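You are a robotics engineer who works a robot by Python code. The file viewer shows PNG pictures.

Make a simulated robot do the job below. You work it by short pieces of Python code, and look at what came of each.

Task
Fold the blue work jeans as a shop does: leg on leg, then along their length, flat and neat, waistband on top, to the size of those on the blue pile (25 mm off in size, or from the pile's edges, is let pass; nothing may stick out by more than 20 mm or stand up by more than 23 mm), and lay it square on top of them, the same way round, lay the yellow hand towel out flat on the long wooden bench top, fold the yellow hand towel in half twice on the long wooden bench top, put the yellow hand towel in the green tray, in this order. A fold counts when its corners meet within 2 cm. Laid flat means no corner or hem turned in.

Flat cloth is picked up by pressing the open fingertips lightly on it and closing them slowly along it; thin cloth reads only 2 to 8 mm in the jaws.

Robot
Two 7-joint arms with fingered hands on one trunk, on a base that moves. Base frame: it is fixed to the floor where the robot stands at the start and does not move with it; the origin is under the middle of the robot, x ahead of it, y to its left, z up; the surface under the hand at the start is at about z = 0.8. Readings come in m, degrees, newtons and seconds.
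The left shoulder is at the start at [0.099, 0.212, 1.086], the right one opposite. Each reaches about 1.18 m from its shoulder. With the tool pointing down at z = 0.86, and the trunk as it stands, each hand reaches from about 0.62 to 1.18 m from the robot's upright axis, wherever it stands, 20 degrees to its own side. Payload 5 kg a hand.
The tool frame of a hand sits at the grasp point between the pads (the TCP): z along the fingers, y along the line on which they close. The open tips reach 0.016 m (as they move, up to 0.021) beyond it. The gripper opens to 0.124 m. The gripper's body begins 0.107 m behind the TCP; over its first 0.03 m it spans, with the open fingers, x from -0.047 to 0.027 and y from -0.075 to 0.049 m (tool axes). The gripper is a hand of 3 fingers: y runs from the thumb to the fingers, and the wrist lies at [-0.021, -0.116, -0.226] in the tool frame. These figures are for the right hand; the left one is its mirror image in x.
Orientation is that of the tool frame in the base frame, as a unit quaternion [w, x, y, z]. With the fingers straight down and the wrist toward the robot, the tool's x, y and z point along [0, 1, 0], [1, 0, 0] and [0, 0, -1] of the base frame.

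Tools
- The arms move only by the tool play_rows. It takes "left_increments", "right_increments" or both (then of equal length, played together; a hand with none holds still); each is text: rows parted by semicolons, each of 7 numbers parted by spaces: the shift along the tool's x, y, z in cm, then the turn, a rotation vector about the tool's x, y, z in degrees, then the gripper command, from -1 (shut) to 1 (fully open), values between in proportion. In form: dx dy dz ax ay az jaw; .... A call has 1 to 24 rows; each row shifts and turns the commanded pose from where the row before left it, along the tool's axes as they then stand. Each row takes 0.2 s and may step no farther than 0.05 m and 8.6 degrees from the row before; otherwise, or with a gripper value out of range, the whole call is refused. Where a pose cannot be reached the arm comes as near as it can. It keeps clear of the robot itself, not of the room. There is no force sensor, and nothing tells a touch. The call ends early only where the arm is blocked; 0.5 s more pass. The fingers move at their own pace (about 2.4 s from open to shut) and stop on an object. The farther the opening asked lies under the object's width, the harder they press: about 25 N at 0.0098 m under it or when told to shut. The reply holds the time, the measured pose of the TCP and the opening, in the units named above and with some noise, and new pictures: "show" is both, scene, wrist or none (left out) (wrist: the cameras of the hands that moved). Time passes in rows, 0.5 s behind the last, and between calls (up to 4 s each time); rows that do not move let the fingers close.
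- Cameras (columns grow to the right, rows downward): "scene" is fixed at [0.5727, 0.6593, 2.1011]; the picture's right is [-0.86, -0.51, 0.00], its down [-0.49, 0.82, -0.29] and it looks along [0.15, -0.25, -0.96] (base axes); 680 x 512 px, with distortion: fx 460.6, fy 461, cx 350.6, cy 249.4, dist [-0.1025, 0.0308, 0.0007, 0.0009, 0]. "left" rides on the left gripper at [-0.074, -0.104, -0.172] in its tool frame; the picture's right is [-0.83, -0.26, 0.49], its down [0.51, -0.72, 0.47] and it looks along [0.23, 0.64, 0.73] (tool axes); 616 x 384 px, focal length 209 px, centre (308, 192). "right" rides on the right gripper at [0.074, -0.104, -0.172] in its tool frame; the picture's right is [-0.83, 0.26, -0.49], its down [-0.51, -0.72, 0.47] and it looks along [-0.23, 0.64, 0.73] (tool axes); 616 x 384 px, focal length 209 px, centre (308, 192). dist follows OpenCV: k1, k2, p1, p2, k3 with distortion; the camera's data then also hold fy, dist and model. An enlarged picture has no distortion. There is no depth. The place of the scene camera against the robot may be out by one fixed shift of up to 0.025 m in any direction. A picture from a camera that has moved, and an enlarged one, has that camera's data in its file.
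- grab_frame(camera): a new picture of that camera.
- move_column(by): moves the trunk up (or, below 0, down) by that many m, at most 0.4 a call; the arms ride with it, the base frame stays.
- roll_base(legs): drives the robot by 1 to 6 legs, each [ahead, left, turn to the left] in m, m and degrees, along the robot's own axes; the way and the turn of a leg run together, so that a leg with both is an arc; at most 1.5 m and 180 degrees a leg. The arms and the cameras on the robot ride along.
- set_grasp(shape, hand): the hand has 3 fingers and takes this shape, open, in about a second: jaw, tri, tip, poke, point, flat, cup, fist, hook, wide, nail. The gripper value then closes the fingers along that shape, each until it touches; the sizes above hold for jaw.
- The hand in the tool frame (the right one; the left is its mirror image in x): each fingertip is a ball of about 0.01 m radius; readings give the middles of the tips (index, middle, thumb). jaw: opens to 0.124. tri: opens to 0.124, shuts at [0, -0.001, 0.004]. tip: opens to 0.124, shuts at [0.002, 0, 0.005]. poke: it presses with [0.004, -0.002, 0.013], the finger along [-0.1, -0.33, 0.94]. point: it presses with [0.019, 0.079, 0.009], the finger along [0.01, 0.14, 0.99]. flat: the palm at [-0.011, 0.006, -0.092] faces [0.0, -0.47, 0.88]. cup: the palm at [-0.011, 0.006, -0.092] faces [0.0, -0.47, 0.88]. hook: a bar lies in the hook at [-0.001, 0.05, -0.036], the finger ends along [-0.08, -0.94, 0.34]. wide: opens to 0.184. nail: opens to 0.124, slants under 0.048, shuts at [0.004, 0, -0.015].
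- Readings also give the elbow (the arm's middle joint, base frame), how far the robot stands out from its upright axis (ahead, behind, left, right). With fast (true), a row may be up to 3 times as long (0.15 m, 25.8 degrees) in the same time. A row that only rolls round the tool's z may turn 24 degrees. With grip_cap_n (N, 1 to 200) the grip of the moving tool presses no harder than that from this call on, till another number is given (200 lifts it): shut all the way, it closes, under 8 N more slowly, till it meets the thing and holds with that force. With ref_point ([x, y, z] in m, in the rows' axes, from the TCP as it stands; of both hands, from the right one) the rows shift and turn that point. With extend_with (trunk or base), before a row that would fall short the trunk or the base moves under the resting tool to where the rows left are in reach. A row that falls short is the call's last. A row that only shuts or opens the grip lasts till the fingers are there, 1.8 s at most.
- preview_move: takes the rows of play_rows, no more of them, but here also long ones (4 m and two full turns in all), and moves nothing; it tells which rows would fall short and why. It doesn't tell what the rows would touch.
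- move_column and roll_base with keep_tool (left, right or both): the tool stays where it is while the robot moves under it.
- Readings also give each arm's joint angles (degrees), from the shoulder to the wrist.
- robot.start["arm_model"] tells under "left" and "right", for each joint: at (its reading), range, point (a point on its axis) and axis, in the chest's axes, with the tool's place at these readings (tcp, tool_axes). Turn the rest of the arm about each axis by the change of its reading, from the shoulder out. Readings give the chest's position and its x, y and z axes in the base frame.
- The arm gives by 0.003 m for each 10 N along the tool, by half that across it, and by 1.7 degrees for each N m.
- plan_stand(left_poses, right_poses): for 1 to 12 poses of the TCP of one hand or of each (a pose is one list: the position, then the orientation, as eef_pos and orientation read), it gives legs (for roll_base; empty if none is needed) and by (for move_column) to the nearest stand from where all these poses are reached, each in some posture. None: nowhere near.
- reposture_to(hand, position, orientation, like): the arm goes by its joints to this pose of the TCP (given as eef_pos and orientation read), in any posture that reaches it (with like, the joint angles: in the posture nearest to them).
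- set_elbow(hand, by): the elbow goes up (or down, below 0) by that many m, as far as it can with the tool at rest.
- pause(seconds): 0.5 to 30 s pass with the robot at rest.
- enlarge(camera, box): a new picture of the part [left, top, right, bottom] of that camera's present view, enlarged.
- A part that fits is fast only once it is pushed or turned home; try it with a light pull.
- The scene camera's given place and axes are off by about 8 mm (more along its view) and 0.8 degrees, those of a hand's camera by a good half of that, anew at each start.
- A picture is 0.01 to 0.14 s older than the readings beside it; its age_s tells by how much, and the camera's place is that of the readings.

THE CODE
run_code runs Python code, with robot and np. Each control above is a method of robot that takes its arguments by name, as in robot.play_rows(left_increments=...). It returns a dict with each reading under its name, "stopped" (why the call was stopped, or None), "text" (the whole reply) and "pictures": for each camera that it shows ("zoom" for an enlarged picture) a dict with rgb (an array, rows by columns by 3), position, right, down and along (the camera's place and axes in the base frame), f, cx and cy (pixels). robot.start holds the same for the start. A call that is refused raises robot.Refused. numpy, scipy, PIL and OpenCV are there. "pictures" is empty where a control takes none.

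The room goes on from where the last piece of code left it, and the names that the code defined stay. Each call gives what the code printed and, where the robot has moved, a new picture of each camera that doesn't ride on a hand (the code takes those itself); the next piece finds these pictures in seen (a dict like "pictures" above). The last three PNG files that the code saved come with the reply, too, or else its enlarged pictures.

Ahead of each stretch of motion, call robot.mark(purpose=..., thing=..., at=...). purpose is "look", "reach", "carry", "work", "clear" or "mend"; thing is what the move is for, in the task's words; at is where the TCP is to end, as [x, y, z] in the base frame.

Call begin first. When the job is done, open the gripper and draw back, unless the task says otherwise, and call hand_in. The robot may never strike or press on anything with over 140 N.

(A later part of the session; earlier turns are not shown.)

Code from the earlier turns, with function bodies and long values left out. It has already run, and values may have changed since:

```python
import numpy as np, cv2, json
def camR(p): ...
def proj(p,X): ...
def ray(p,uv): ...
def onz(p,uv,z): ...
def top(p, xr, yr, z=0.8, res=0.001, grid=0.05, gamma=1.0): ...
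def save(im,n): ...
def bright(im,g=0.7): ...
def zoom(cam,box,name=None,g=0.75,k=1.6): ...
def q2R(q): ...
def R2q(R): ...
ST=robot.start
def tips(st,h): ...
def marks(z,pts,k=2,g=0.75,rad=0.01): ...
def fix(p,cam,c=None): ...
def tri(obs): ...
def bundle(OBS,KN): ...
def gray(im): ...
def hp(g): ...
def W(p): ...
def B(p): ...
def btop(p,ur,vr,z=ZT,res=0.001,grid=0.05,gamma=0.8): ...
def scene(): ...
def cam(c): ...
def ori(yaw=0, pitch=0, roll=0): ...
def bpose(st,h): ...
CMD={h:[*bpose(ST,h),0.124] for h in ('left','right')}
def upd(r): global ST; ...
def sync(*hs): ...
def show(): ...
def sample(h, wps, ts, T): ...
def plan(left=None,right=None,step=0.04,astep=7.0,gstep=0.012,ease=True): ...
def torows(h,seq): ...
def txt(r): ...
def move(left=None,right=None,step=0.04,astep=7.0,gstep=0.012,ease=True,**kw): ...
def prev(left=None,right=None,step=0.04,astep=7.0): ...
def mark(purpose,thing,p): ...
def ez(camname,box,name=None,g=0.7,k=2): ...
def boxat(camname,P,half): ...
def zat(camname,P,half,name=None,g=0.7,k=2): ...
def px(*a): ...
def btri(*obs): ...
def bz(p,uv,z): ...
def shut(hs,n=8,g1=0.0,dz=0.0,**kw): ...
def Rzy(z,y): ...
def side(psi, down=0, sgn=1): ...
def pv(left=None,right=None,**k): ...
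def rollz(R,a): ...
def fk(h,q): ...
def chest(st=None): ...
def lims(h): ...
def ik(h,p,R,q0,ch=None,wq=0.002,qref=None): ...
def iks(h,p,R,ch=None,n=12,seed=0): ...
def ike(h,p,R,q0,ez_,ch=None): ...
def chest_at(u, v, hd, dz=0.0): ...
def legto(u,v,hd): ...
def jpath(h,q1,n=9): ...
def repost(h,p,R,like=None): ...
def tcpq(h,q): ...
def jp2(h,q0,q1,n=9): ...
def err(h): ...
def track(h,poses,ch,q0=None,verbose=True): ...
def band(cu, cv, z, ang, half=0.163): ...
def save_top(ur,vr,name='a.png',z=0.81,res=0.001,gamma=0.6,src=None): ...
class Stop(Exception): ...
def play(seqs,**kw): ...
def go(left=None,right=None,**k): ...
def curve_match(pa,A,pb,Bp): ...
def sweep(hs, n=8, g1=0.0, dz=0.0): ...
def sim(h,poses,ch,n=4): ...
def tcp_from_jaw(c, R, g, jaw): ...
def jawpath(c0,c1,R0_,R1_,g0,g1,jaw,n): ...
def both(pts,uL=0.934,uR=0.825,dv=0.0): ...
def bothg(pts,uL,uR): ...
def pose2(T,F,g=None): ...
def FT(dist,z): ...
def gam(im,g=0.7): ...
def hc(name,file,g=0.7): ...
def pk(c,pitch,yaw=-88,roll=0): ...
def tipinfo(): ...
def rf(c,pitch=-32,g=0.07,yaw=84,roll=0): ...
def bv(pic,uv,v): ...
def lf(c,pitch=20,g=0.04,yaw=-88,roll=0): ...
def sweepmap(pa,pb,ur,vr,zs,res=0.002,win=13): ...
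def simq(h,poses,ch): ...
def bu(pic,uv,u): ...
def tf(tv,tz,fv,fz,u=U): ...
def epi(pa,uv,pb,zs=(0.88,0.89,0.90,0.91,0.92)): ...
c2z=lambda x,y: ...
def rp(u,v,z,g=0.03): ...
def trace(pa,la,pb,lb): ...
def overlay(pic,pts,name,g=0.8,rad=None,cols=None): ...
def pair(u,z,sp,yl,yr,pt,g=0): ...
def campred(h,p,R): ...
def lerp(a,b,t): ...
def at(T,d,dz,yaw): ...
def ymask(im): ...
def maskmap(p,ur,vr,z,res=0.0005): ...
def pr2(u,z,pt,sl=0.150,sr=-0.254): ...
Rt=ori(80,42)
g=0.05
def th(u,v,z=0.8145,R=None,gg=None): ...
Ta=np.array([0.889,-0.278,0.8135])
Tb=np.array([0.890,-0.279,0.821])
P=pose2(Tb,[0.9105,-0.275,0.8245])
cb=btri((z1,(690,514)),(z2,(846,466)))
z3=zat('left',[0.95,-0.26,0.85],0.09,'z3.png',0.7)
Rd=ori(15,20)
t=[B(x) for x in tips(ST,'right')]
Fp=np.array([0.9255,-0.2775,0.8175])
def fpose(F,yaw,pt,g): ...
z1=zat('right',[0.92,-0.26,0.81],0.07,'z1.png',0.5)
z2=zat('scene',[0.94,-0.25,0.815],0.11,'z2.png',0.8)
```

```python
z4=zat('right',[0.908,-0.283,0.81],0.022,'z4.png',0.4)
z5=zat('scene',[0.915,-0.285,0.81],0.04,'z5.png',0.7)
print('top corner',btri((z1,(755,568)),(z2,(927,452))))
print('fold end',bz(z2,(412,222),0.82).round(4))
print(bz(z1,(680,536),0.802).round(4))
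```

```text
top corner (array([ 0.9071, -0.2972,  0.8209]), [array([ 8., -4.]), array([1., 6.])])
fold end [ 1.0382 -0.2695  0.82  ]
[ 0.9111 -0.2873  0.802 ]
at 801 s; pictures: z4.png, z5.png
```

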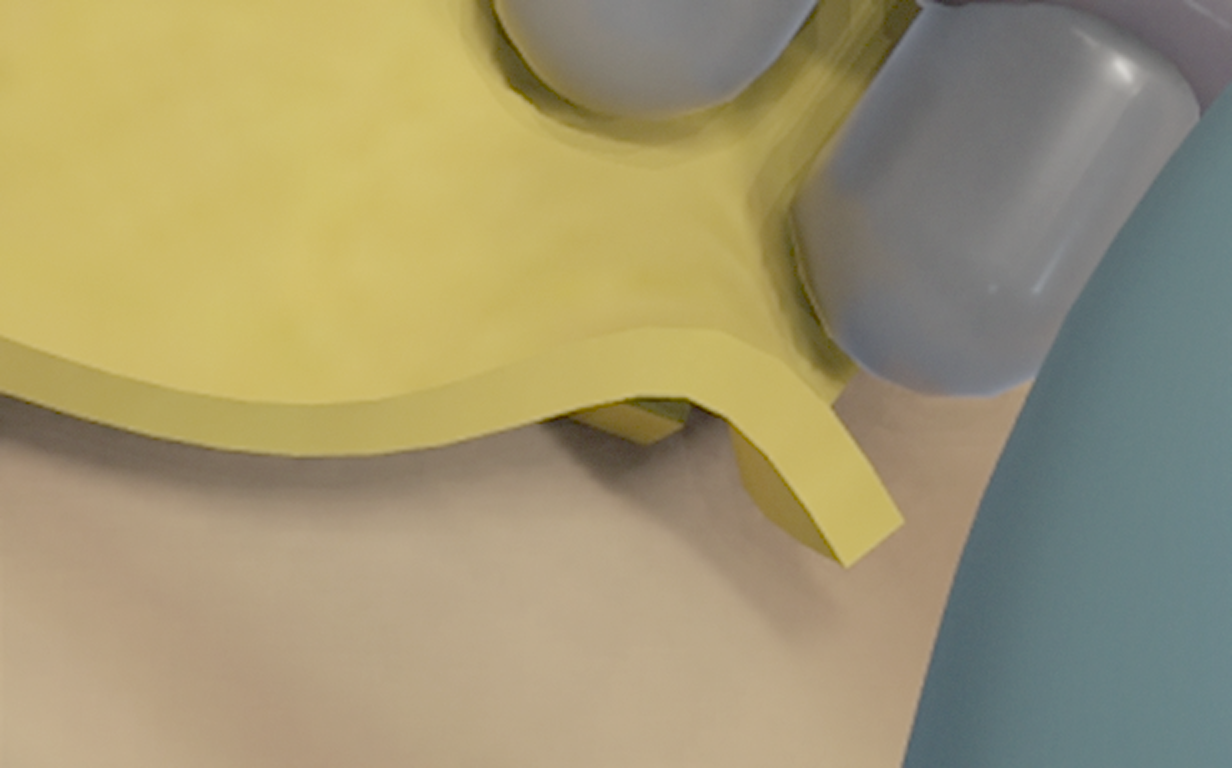

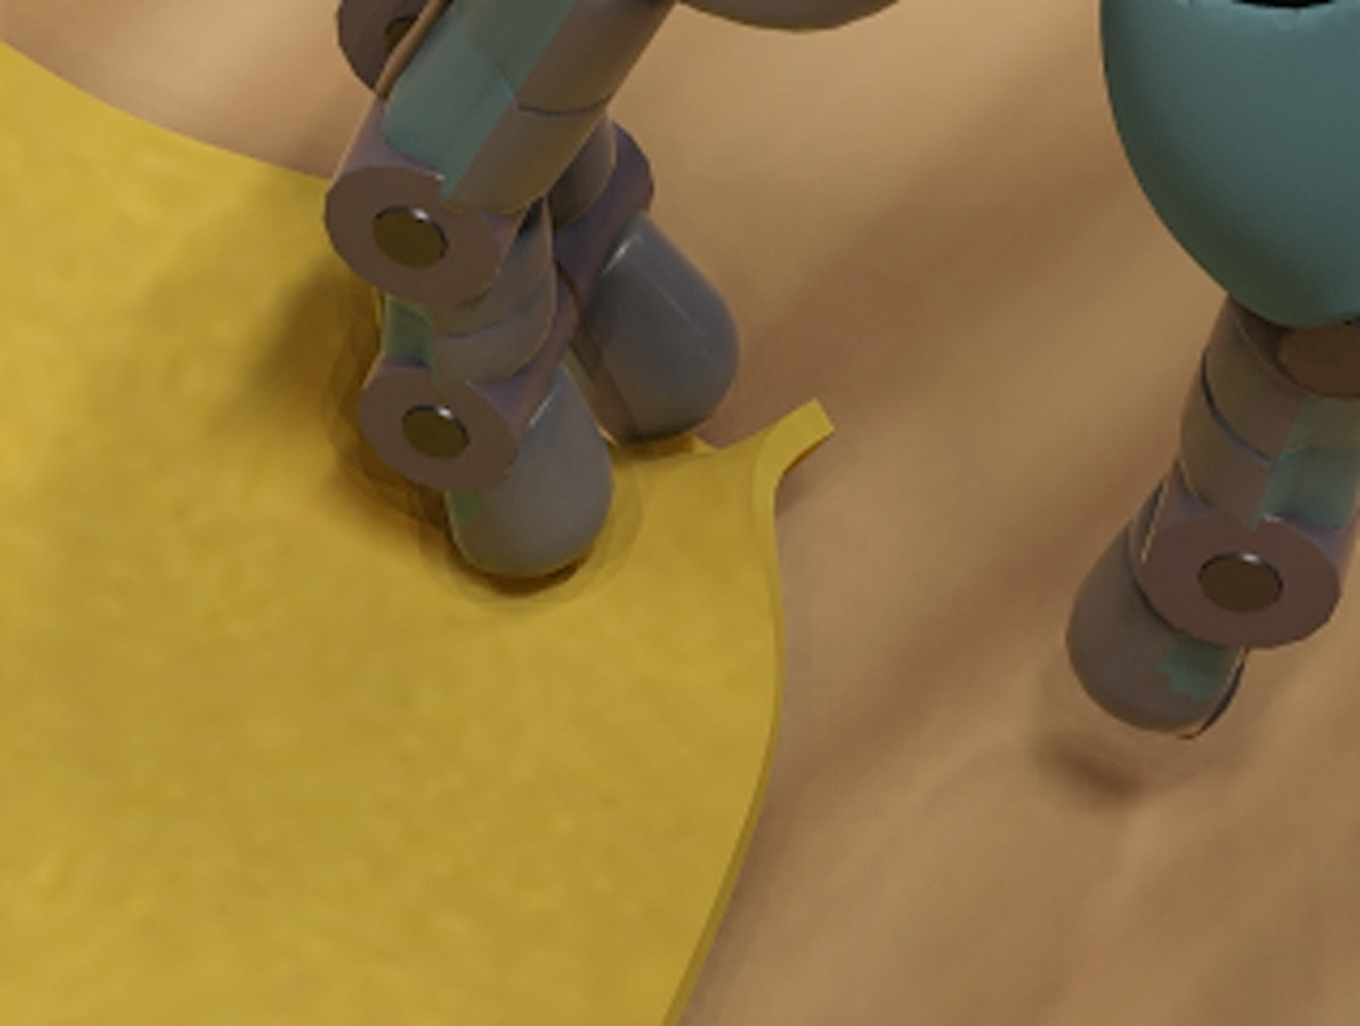

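```python
z3=zat('left',[0.89,0.17,0.81],0.08,'z3.png',0.8)
zs=zat('scene',[0.9,-0.04,0.82],0.25,None,0.9)
save(btop(zs,(0.75,1.1),(-0.35,0.25),z=0.809,res=0.0005,gamma=0.9),'top.png')
z6=zat('scene',[0.86,-0.02,0.81],0.1,'z6.png',0.7)
```

```text
at 801 s; pictures: z3.png, top.png, z6.png
```

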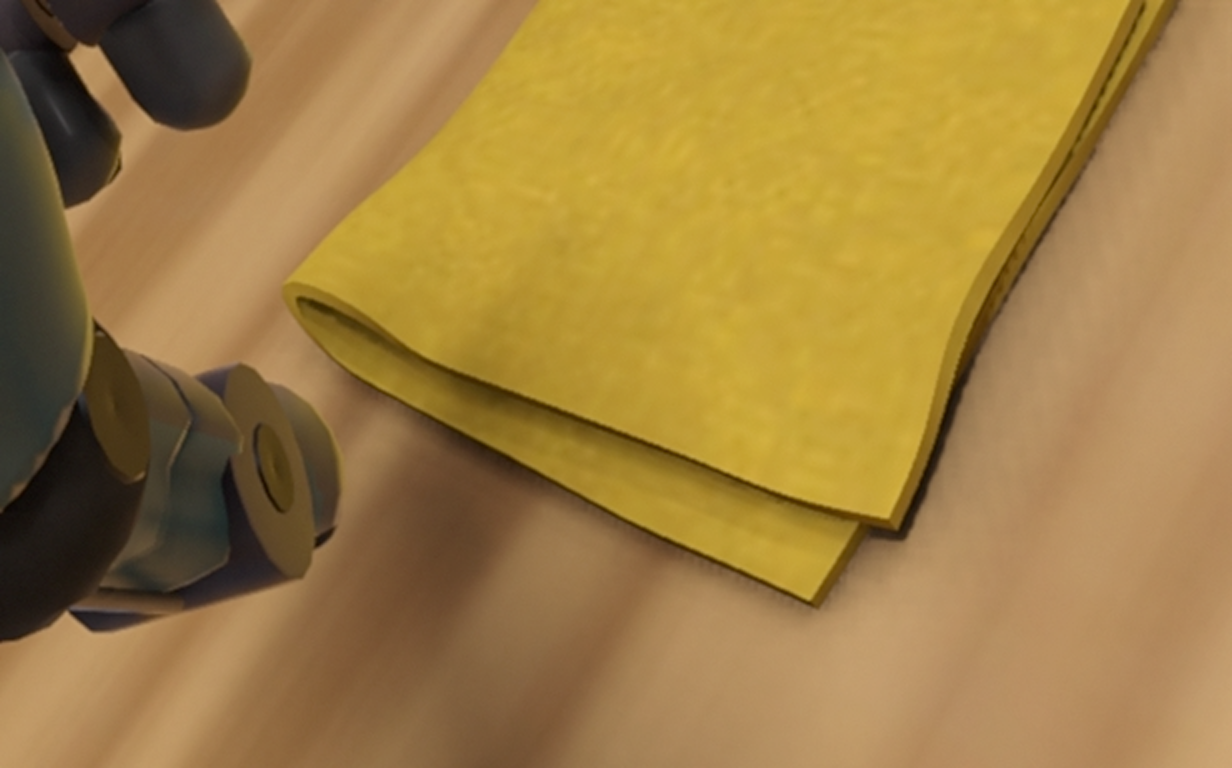

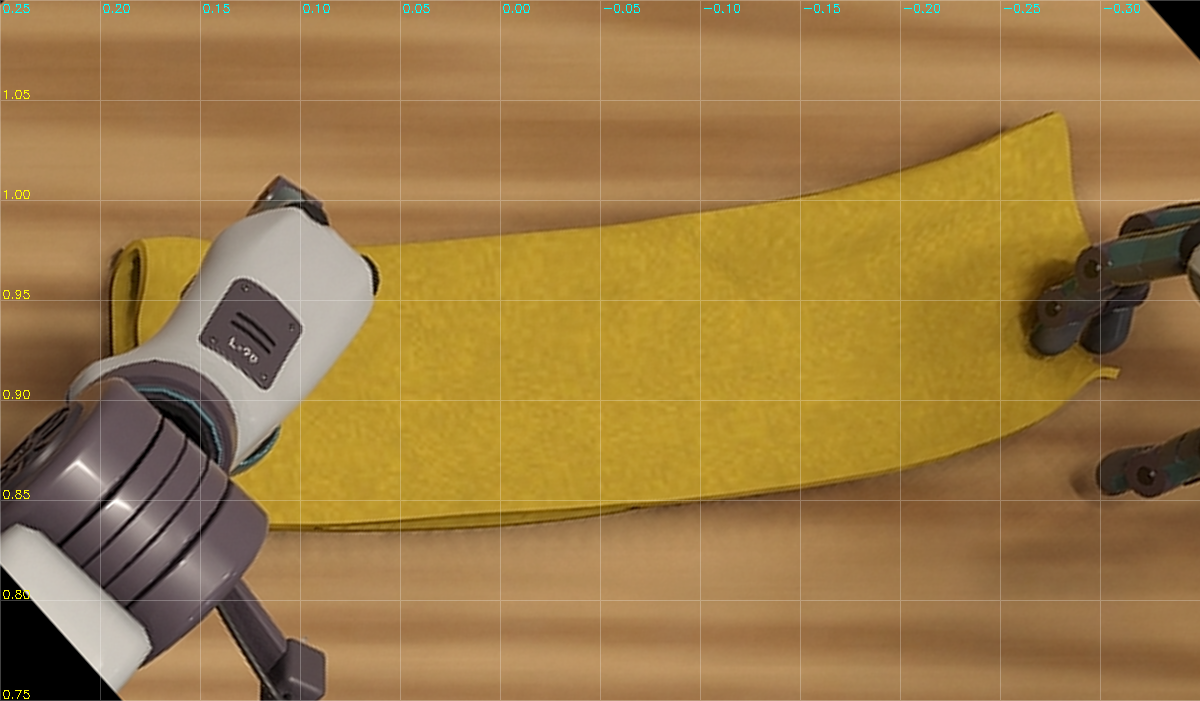

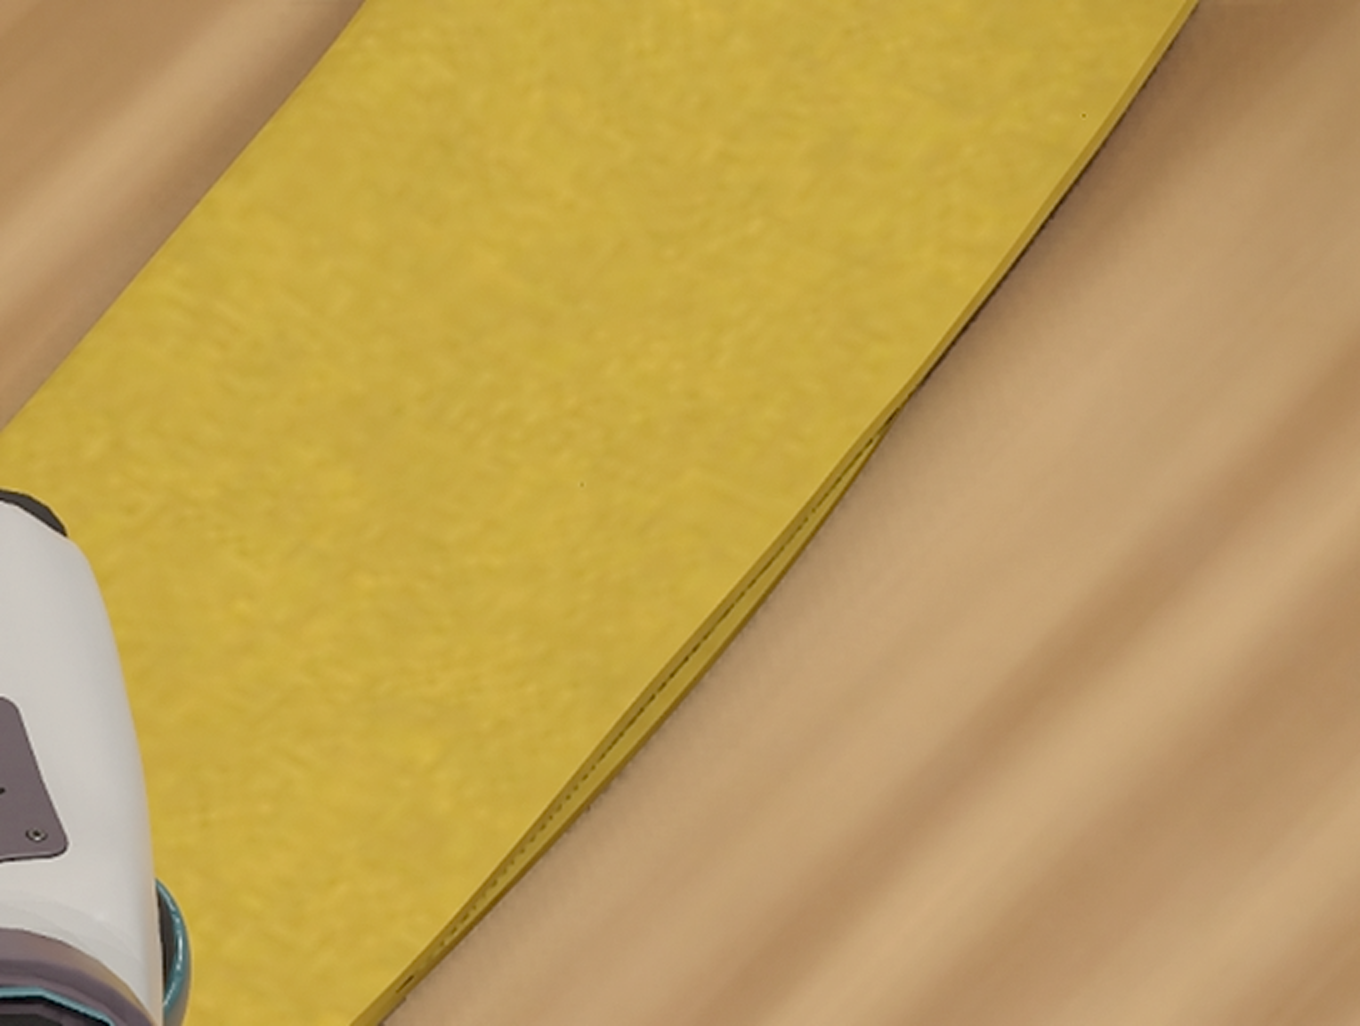

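```python
show()
```

```text
left p [0.8611 0.2215 0.9504] err [1.1 1.5 0.4] ang 0.2 open 0.0398 q [108.9, 68.4, -79.7, 109.2, 79.3, -38.5, 7.8] elb [0.37 0.59 1.14]
right p [ 0.8926 -0.2883  0.8244] err [ 0.3 -2.  -1.7] ang 0.5 open 0.0491 q [108.4, 54.0, -86.8, 99.8, 62.5, -58.2, 38.0] elb [ 0.48 -0.63  1.11]
base [ 0.0916 -0.0535] 0.7000000000000011 trunk [-0.374, 0.189] t 800.9 stopped None
at 801 s; pictures: none, as the robot has not moved
```

```python
L1=hc('left','L1.png'); R1=hc('right','R1.png')
S1=ez('scene',boxat('scene',(0.91,-0.05,0.81),0.36),'S1.png')
```

```text
at 801 s; pictures: L1.png, R1.png, S1.png
```

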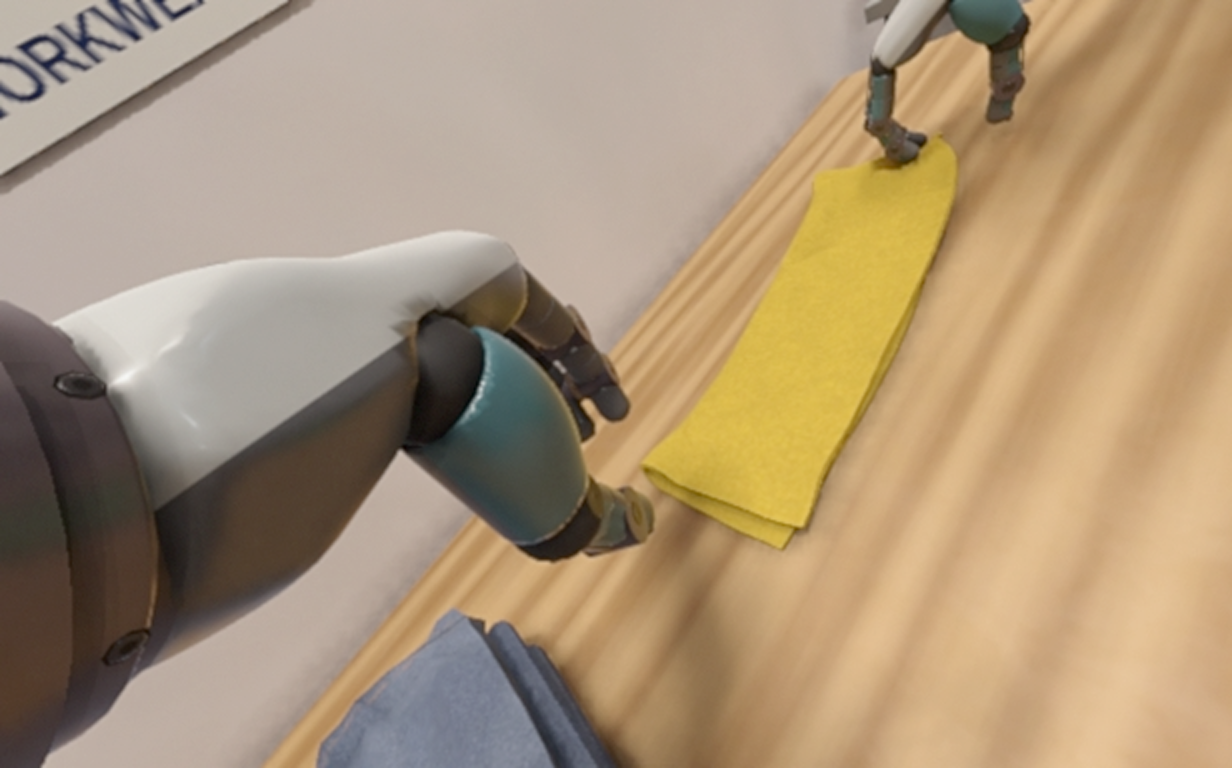

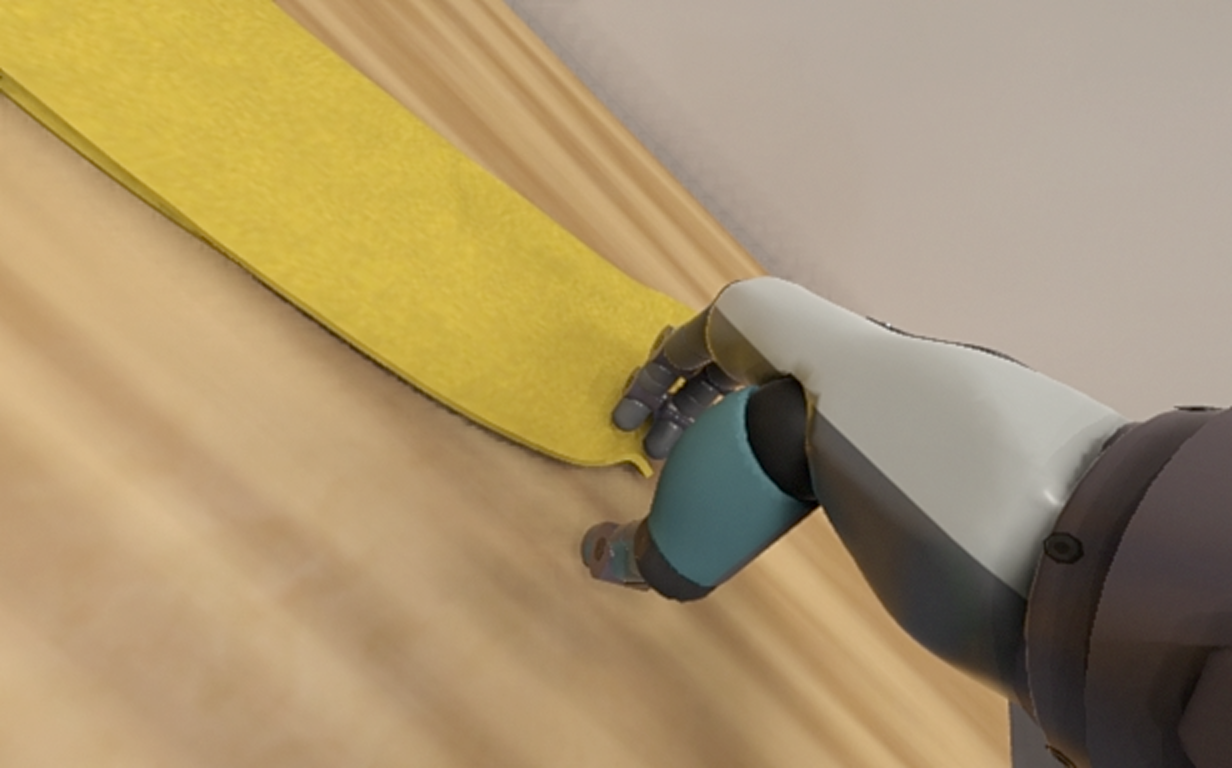

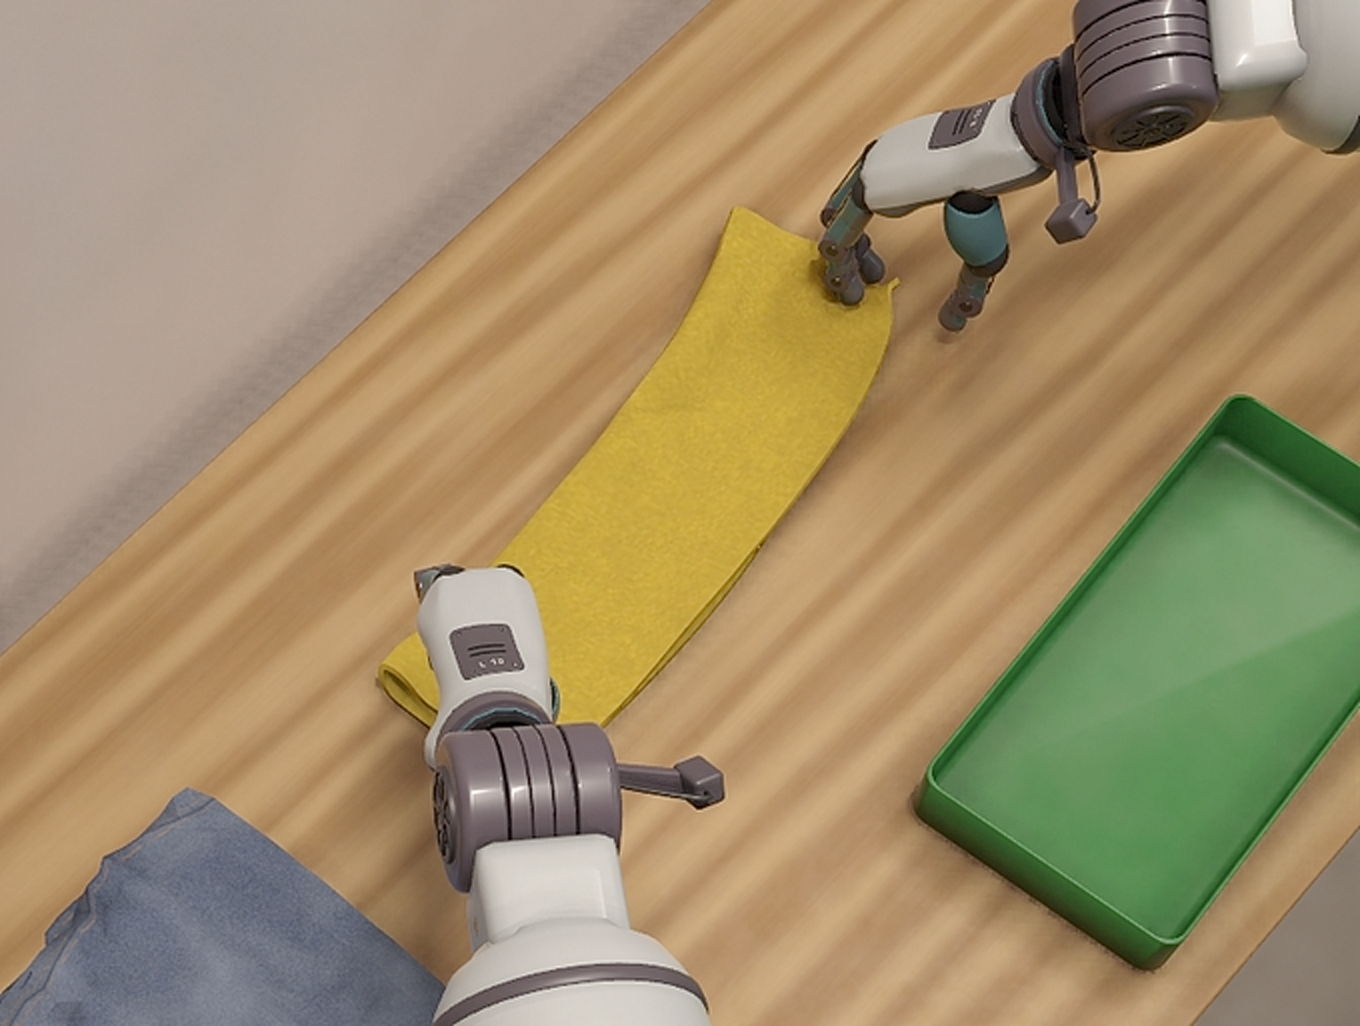

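```python
save(btop(S1,(0.78,1.10),(-0.34,0.26),z=0.81,res=0.0005),'top.png')
LZ=zat('left',(0.89,0.185,0.81),0.1,'LZ.png')
for n,pt,z in [('bot',(783,548),0.803),('top',(803,526),0.812),('fold',(644,467),0.813)]:
    print(n,bz(L1,pt,z))
```

```text
bot [0.8382 0.1866 0.803 ]
top [0.8298 0.1693 0.812 ]
fold [0.9798 0.1847 0.813 ]
at 801 s; pictures: top.png, LZ.png
```

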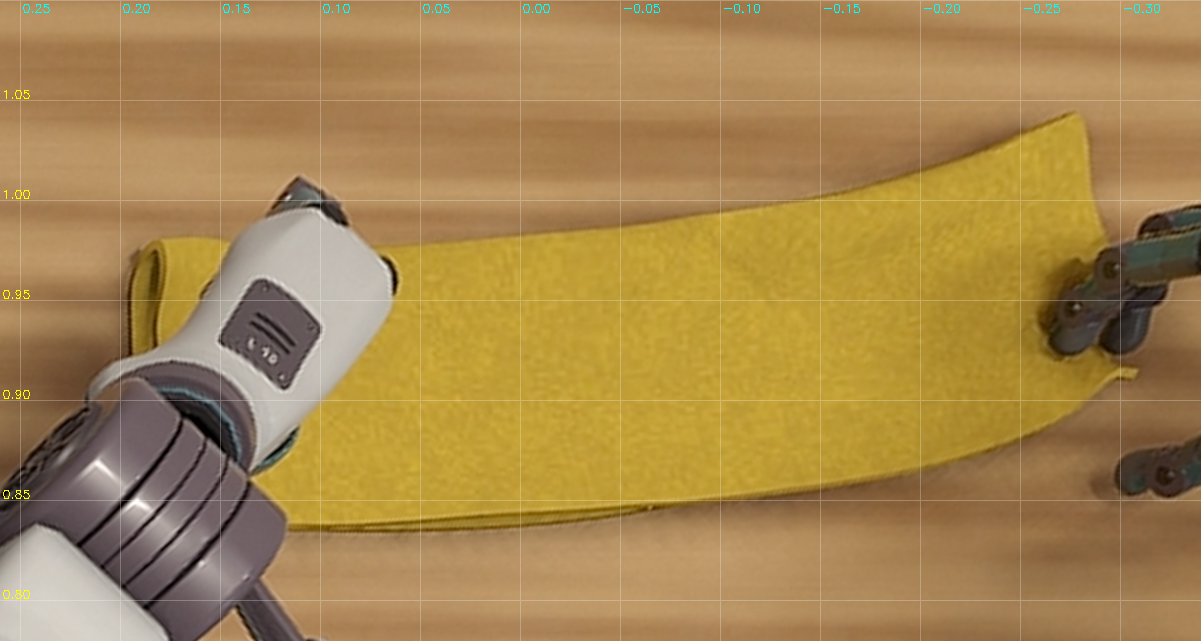

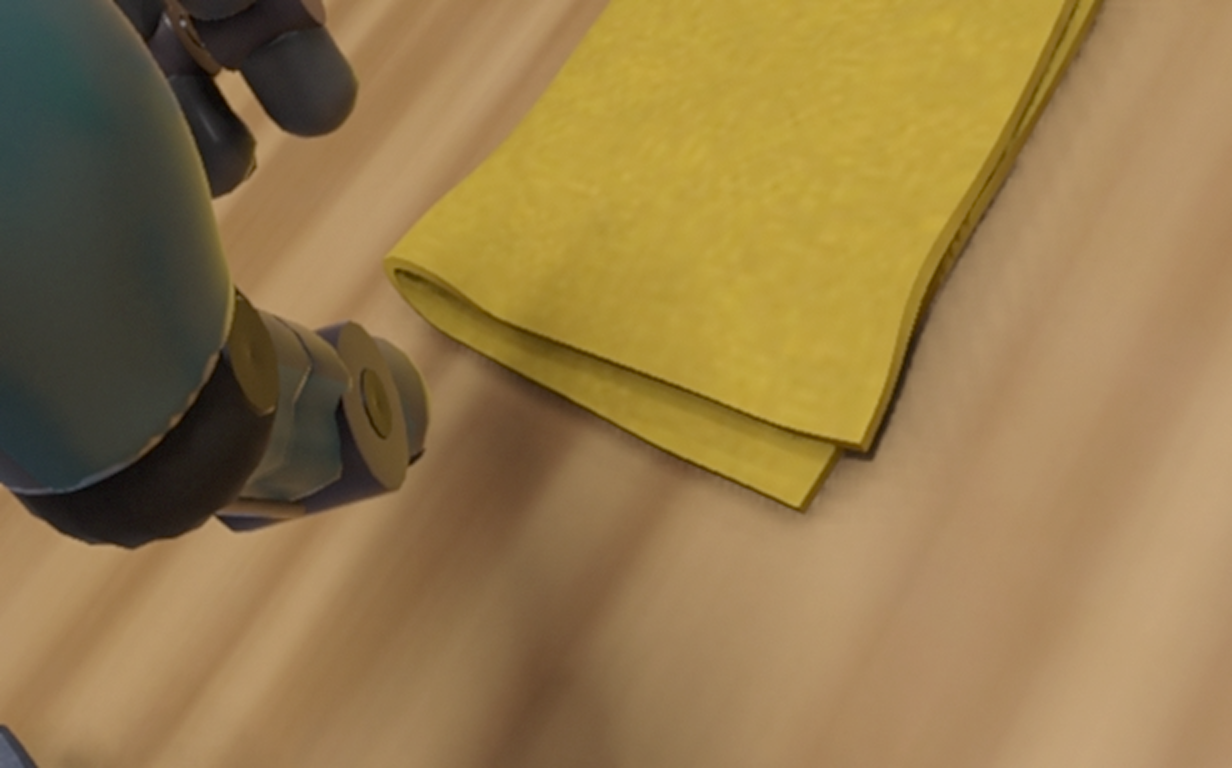

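```python
def ypr(R):
    y=R[:,1]; yaw=np.degrees(np.arctan2(y[1],y[0])); pt=np.degrees(np.arcsin(y[2])); return round(yaw,1),round(pt,1),R[:,0].round(2)
print(ypr(Rt),g)
import linecache
ks=[k for k in linecache.cache.keys()]
print(ks[-12:])
```

```text
(np.float64(80.0), np.float64(42.0), array([-0.98,  0.17,  0.  ])) 0.05
['code294', 'code295', 'code296', 'code297', 'code298', 'code299', 'code300', 'code301', 'code302', 'code303', 'code304', 'code305']
at 801 s; pictures: none, as the robot has not moved
```

```python
T=np.array([0.806,0.167,0.8135]); F=np.array([0.866,0.151,0.8185])
P=pose2(T,F); print(P[0],ypr(P[1]),P[2])
mark('reach','yellow hand towel',P[0])
go(left=[(P[0]+[0,0.004,0.03],P[1],P[2])])
LZa=zat('left',(0.845,0.165,0.81),0.05,'LZa.png',0.6)
print([B(t).round(4) for t in tips(ST,'left')],err('left'))
print('top',btri((L1,(803,526)),(cam('left'),tuple(2*proj(cam('left'),W((0.83,0.169,0.81)))))))
```

```text
[0.8356 0.1591 0.82  ] (np.float64(-14.9), np.float64(6.4), array([0.26, 0.97, 0.  ])) 0.041489999199871924
[array([0.8633, 0.1497, 0.8485]), array([0.8709, 0.1727, 0.8487]), array([0.8064, 0.1721, 0.8422])] [ 0.0004  0.0021 -0.0001]
top (array([0.8303, 0.169 , 0.8105]), [array([0., 0.]), array([-0., -0.])])
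at 802 s; pictures: scene, LZa.png
```

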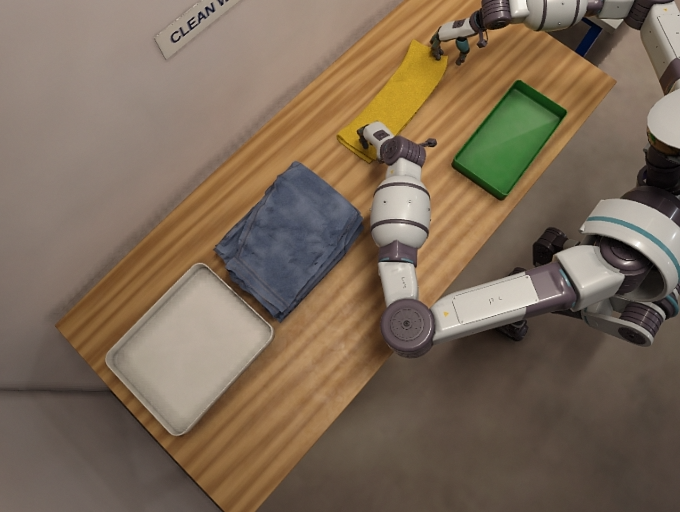

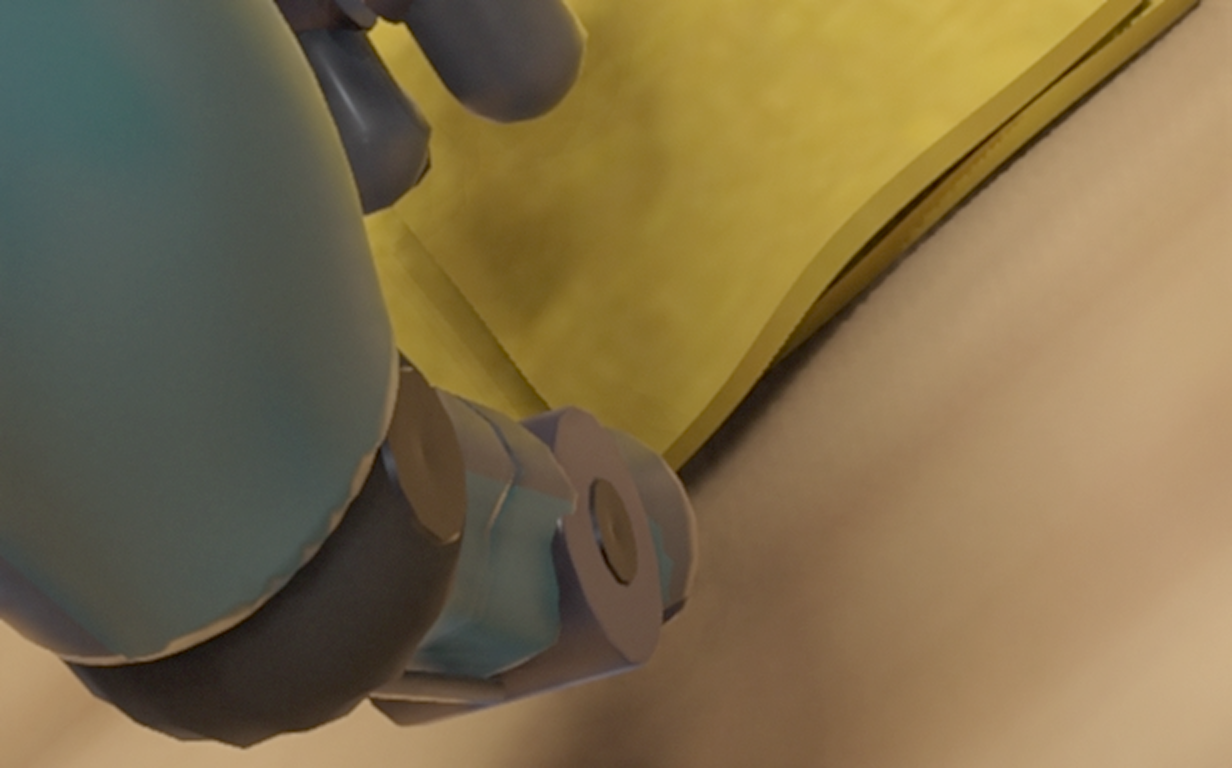

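```python
go(left=[(P[0]+[0,-0.001,0],P[1],P[2])],step=0.008)
print([B(t).round(4) for t in tips(ST,'left')],err('left'))
Fp2=np.array([0.8625,-0.2875,0.818])
mark('work','yellow hand towel',fpose(Fp2,15,-6,0.05)[0])
go(right=[fpose([0.895,-0.286,0.818],15,-6,0.05),fpose(Fp2,15,-6,0.05)],step=0.008)
print([B(t).round(4) for t in tips(ST,'right')],err('right'))
S1=zat('scene',(0.91,-0.05,0.81),0.27,None,0.9)
save(btop(S1,(0.78,1.10),(-0.34,0.26),z=0.81,res=0.0005,gamma=0.9),'top.png')
LZa=zat('left',(0.845,0.165,0.81),0.05,'LZa.png',0.6)
RZa=zat('right',(0.86,-0.285,0.81),0.05,'RZa.png',0.5)
```

```text
[array([0.8633, 0.1452, 0.8201]), array([0.871 , 0.1682, 0.8204]), array([0.8066, 0.1679, 0.8138])] [0.0005 0.0027 0.0015]
[array([ 0.8597, -0.2794,  0.8162]), array([ 0.8668, -0.3036,  0.8161]), array([ 0.7949, -0.3066,  0.8248])] [ 0.0002 -0.0009 -0.0016]
at 806 s; pictures: scene, top.png, LZa.png, RZa.png
```

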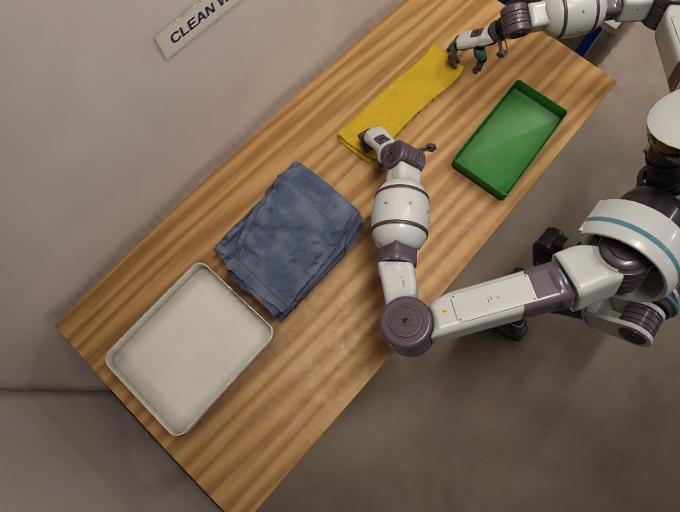

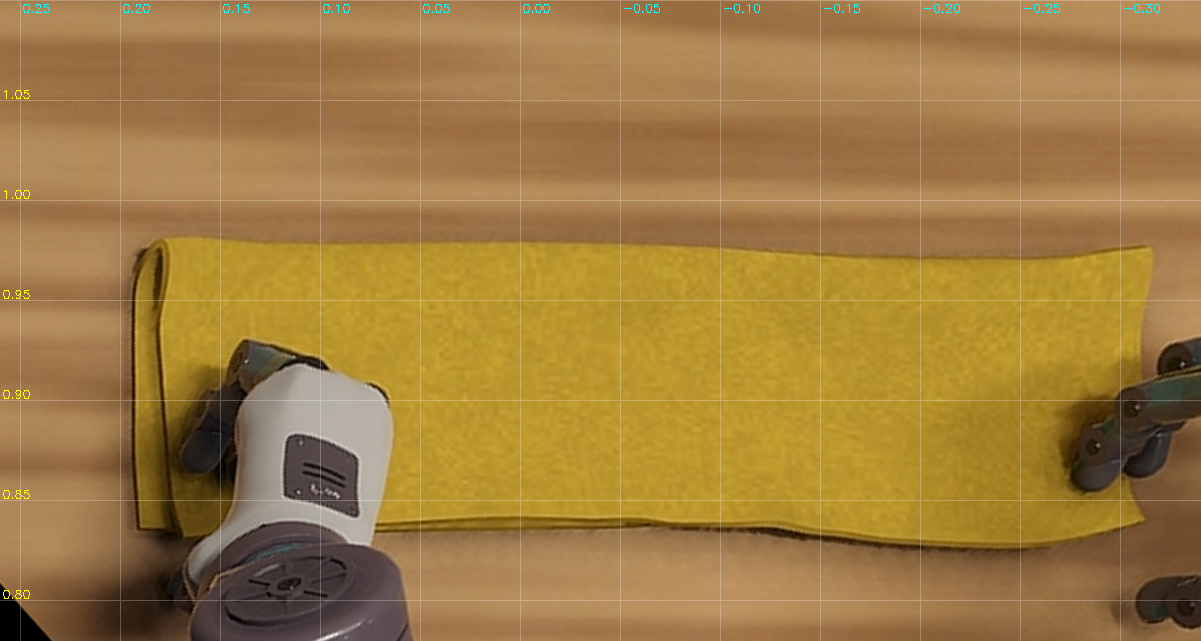

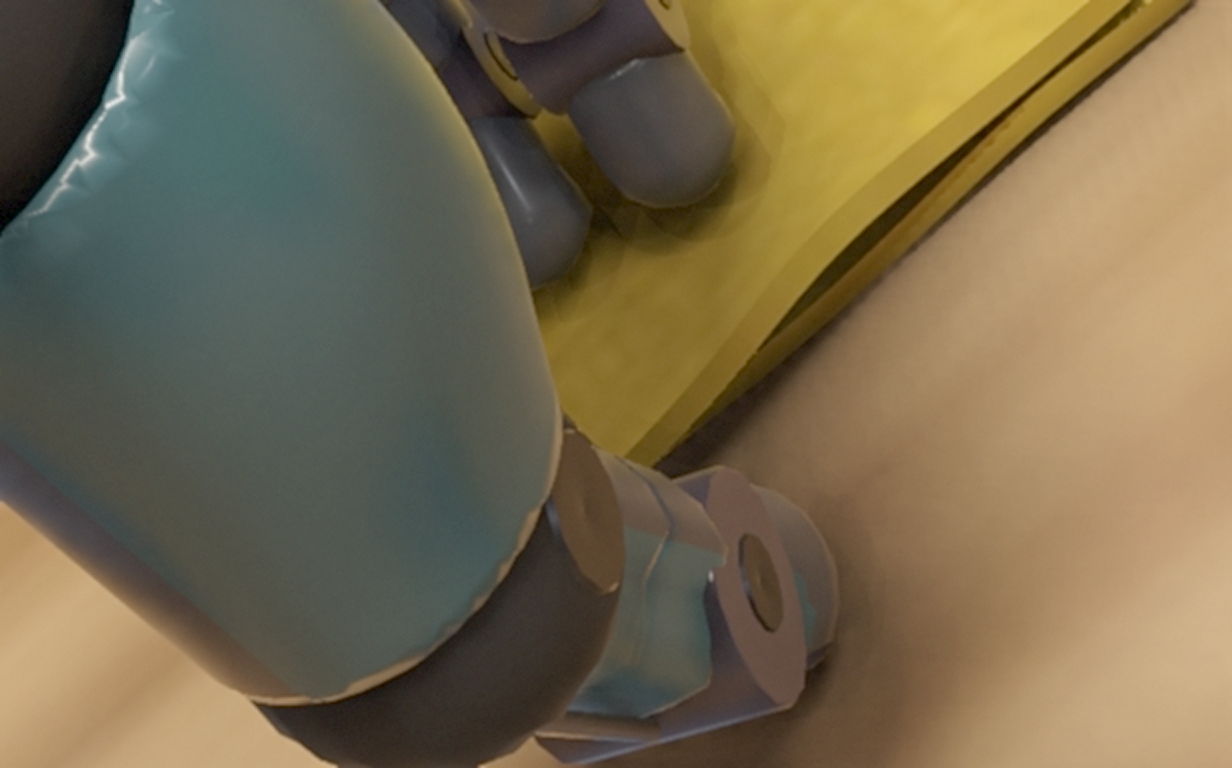

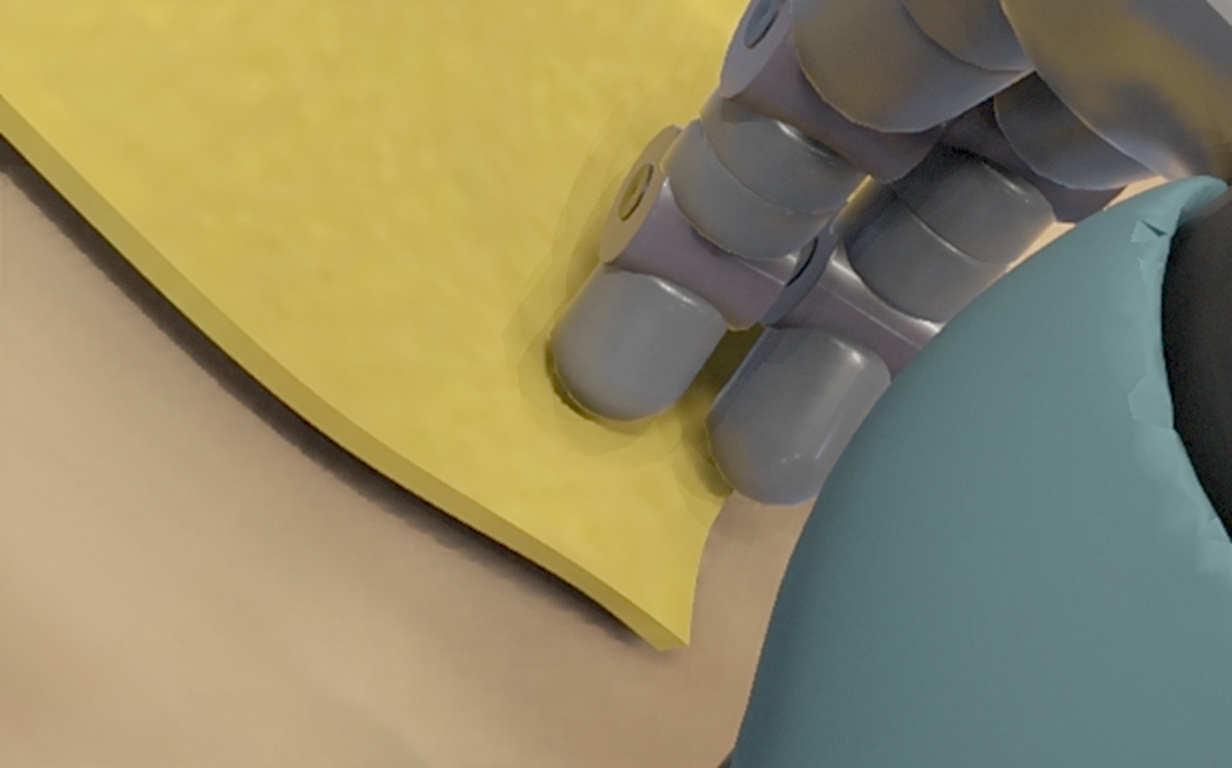

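```python
print(B(LZa['position']))
for q in [(625,455),(700,380),(780,285),(850,210),(950,125),(655,465),(730,385),(800,300),(860,240)]:
    print(q,[bz(LZa,q,z).round(4)[:2] for z in (0.806,0.810,0.814,0.818)])
z2=zat('scene',[0.86,-0.29,0.81],0.05,'z2.png',0.8)
z3=zat('scene',[0.85,0.17,0.81],0.05,'z3.png',0.8)
z4=zat('left',[0.85,-0.28,0.81],0.07,'z4.png',0.8)
```

```text
[0.6968 0.1224 0.977 ]
(625, 455) [array([0.8395, 0.1705]), array([0.8362, 0.1694]), array([0.8328, 0.1683]), array([0.8295, 0.1672])]
(700, 380) [array([0.8406, 0.1568]), array([0.8372, 0.156 ]), array([0.8339, 0.1552]), array([0.8305, 0.1544])]
(780, 285) [array([0.8437, 0.141 ]), array([0.8402, 0.1406]), array([0.8368, 0.1401]), array([0.8334, 0.1397])]
(850, 210) [array([0.8454, 0.1276]), array([0.8419, 0.1275]), array([0.8384, 0.1274]), array([0.8349, 0.1273])]
(950, 125) [array([0.8449, 0.1104]), array([0.8415, 0.1107]), array([0.838, 0.111]), array([0.8345, 0.1113])]
(655, 465) [array([0.835 , 0.1678]), array([0.8318, 0.1667]), array([0.8285, 0.1656]), array([0.8253, 0.1646])]
(730, 385) [array([0.8367, 0.1539]), array([0.8334, 0.1532]), array([0.8301, 0.1524]), array([0.8269, 0.1517])]
(800, 300) [array([0.8396, 0.1401]), array([0.8362, 0.1397]), array([0.8329, 0.1393]), array([0.8295, 0.1389])]
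(860, 240) [array([0.8404, 0.1292]), array([0.8371, 0.129 ]), array([0.8337, 0.1289]), array([0.8304, 0.1287])]
at 806 s; pictures: z2.png, z3.png, z4.png
```

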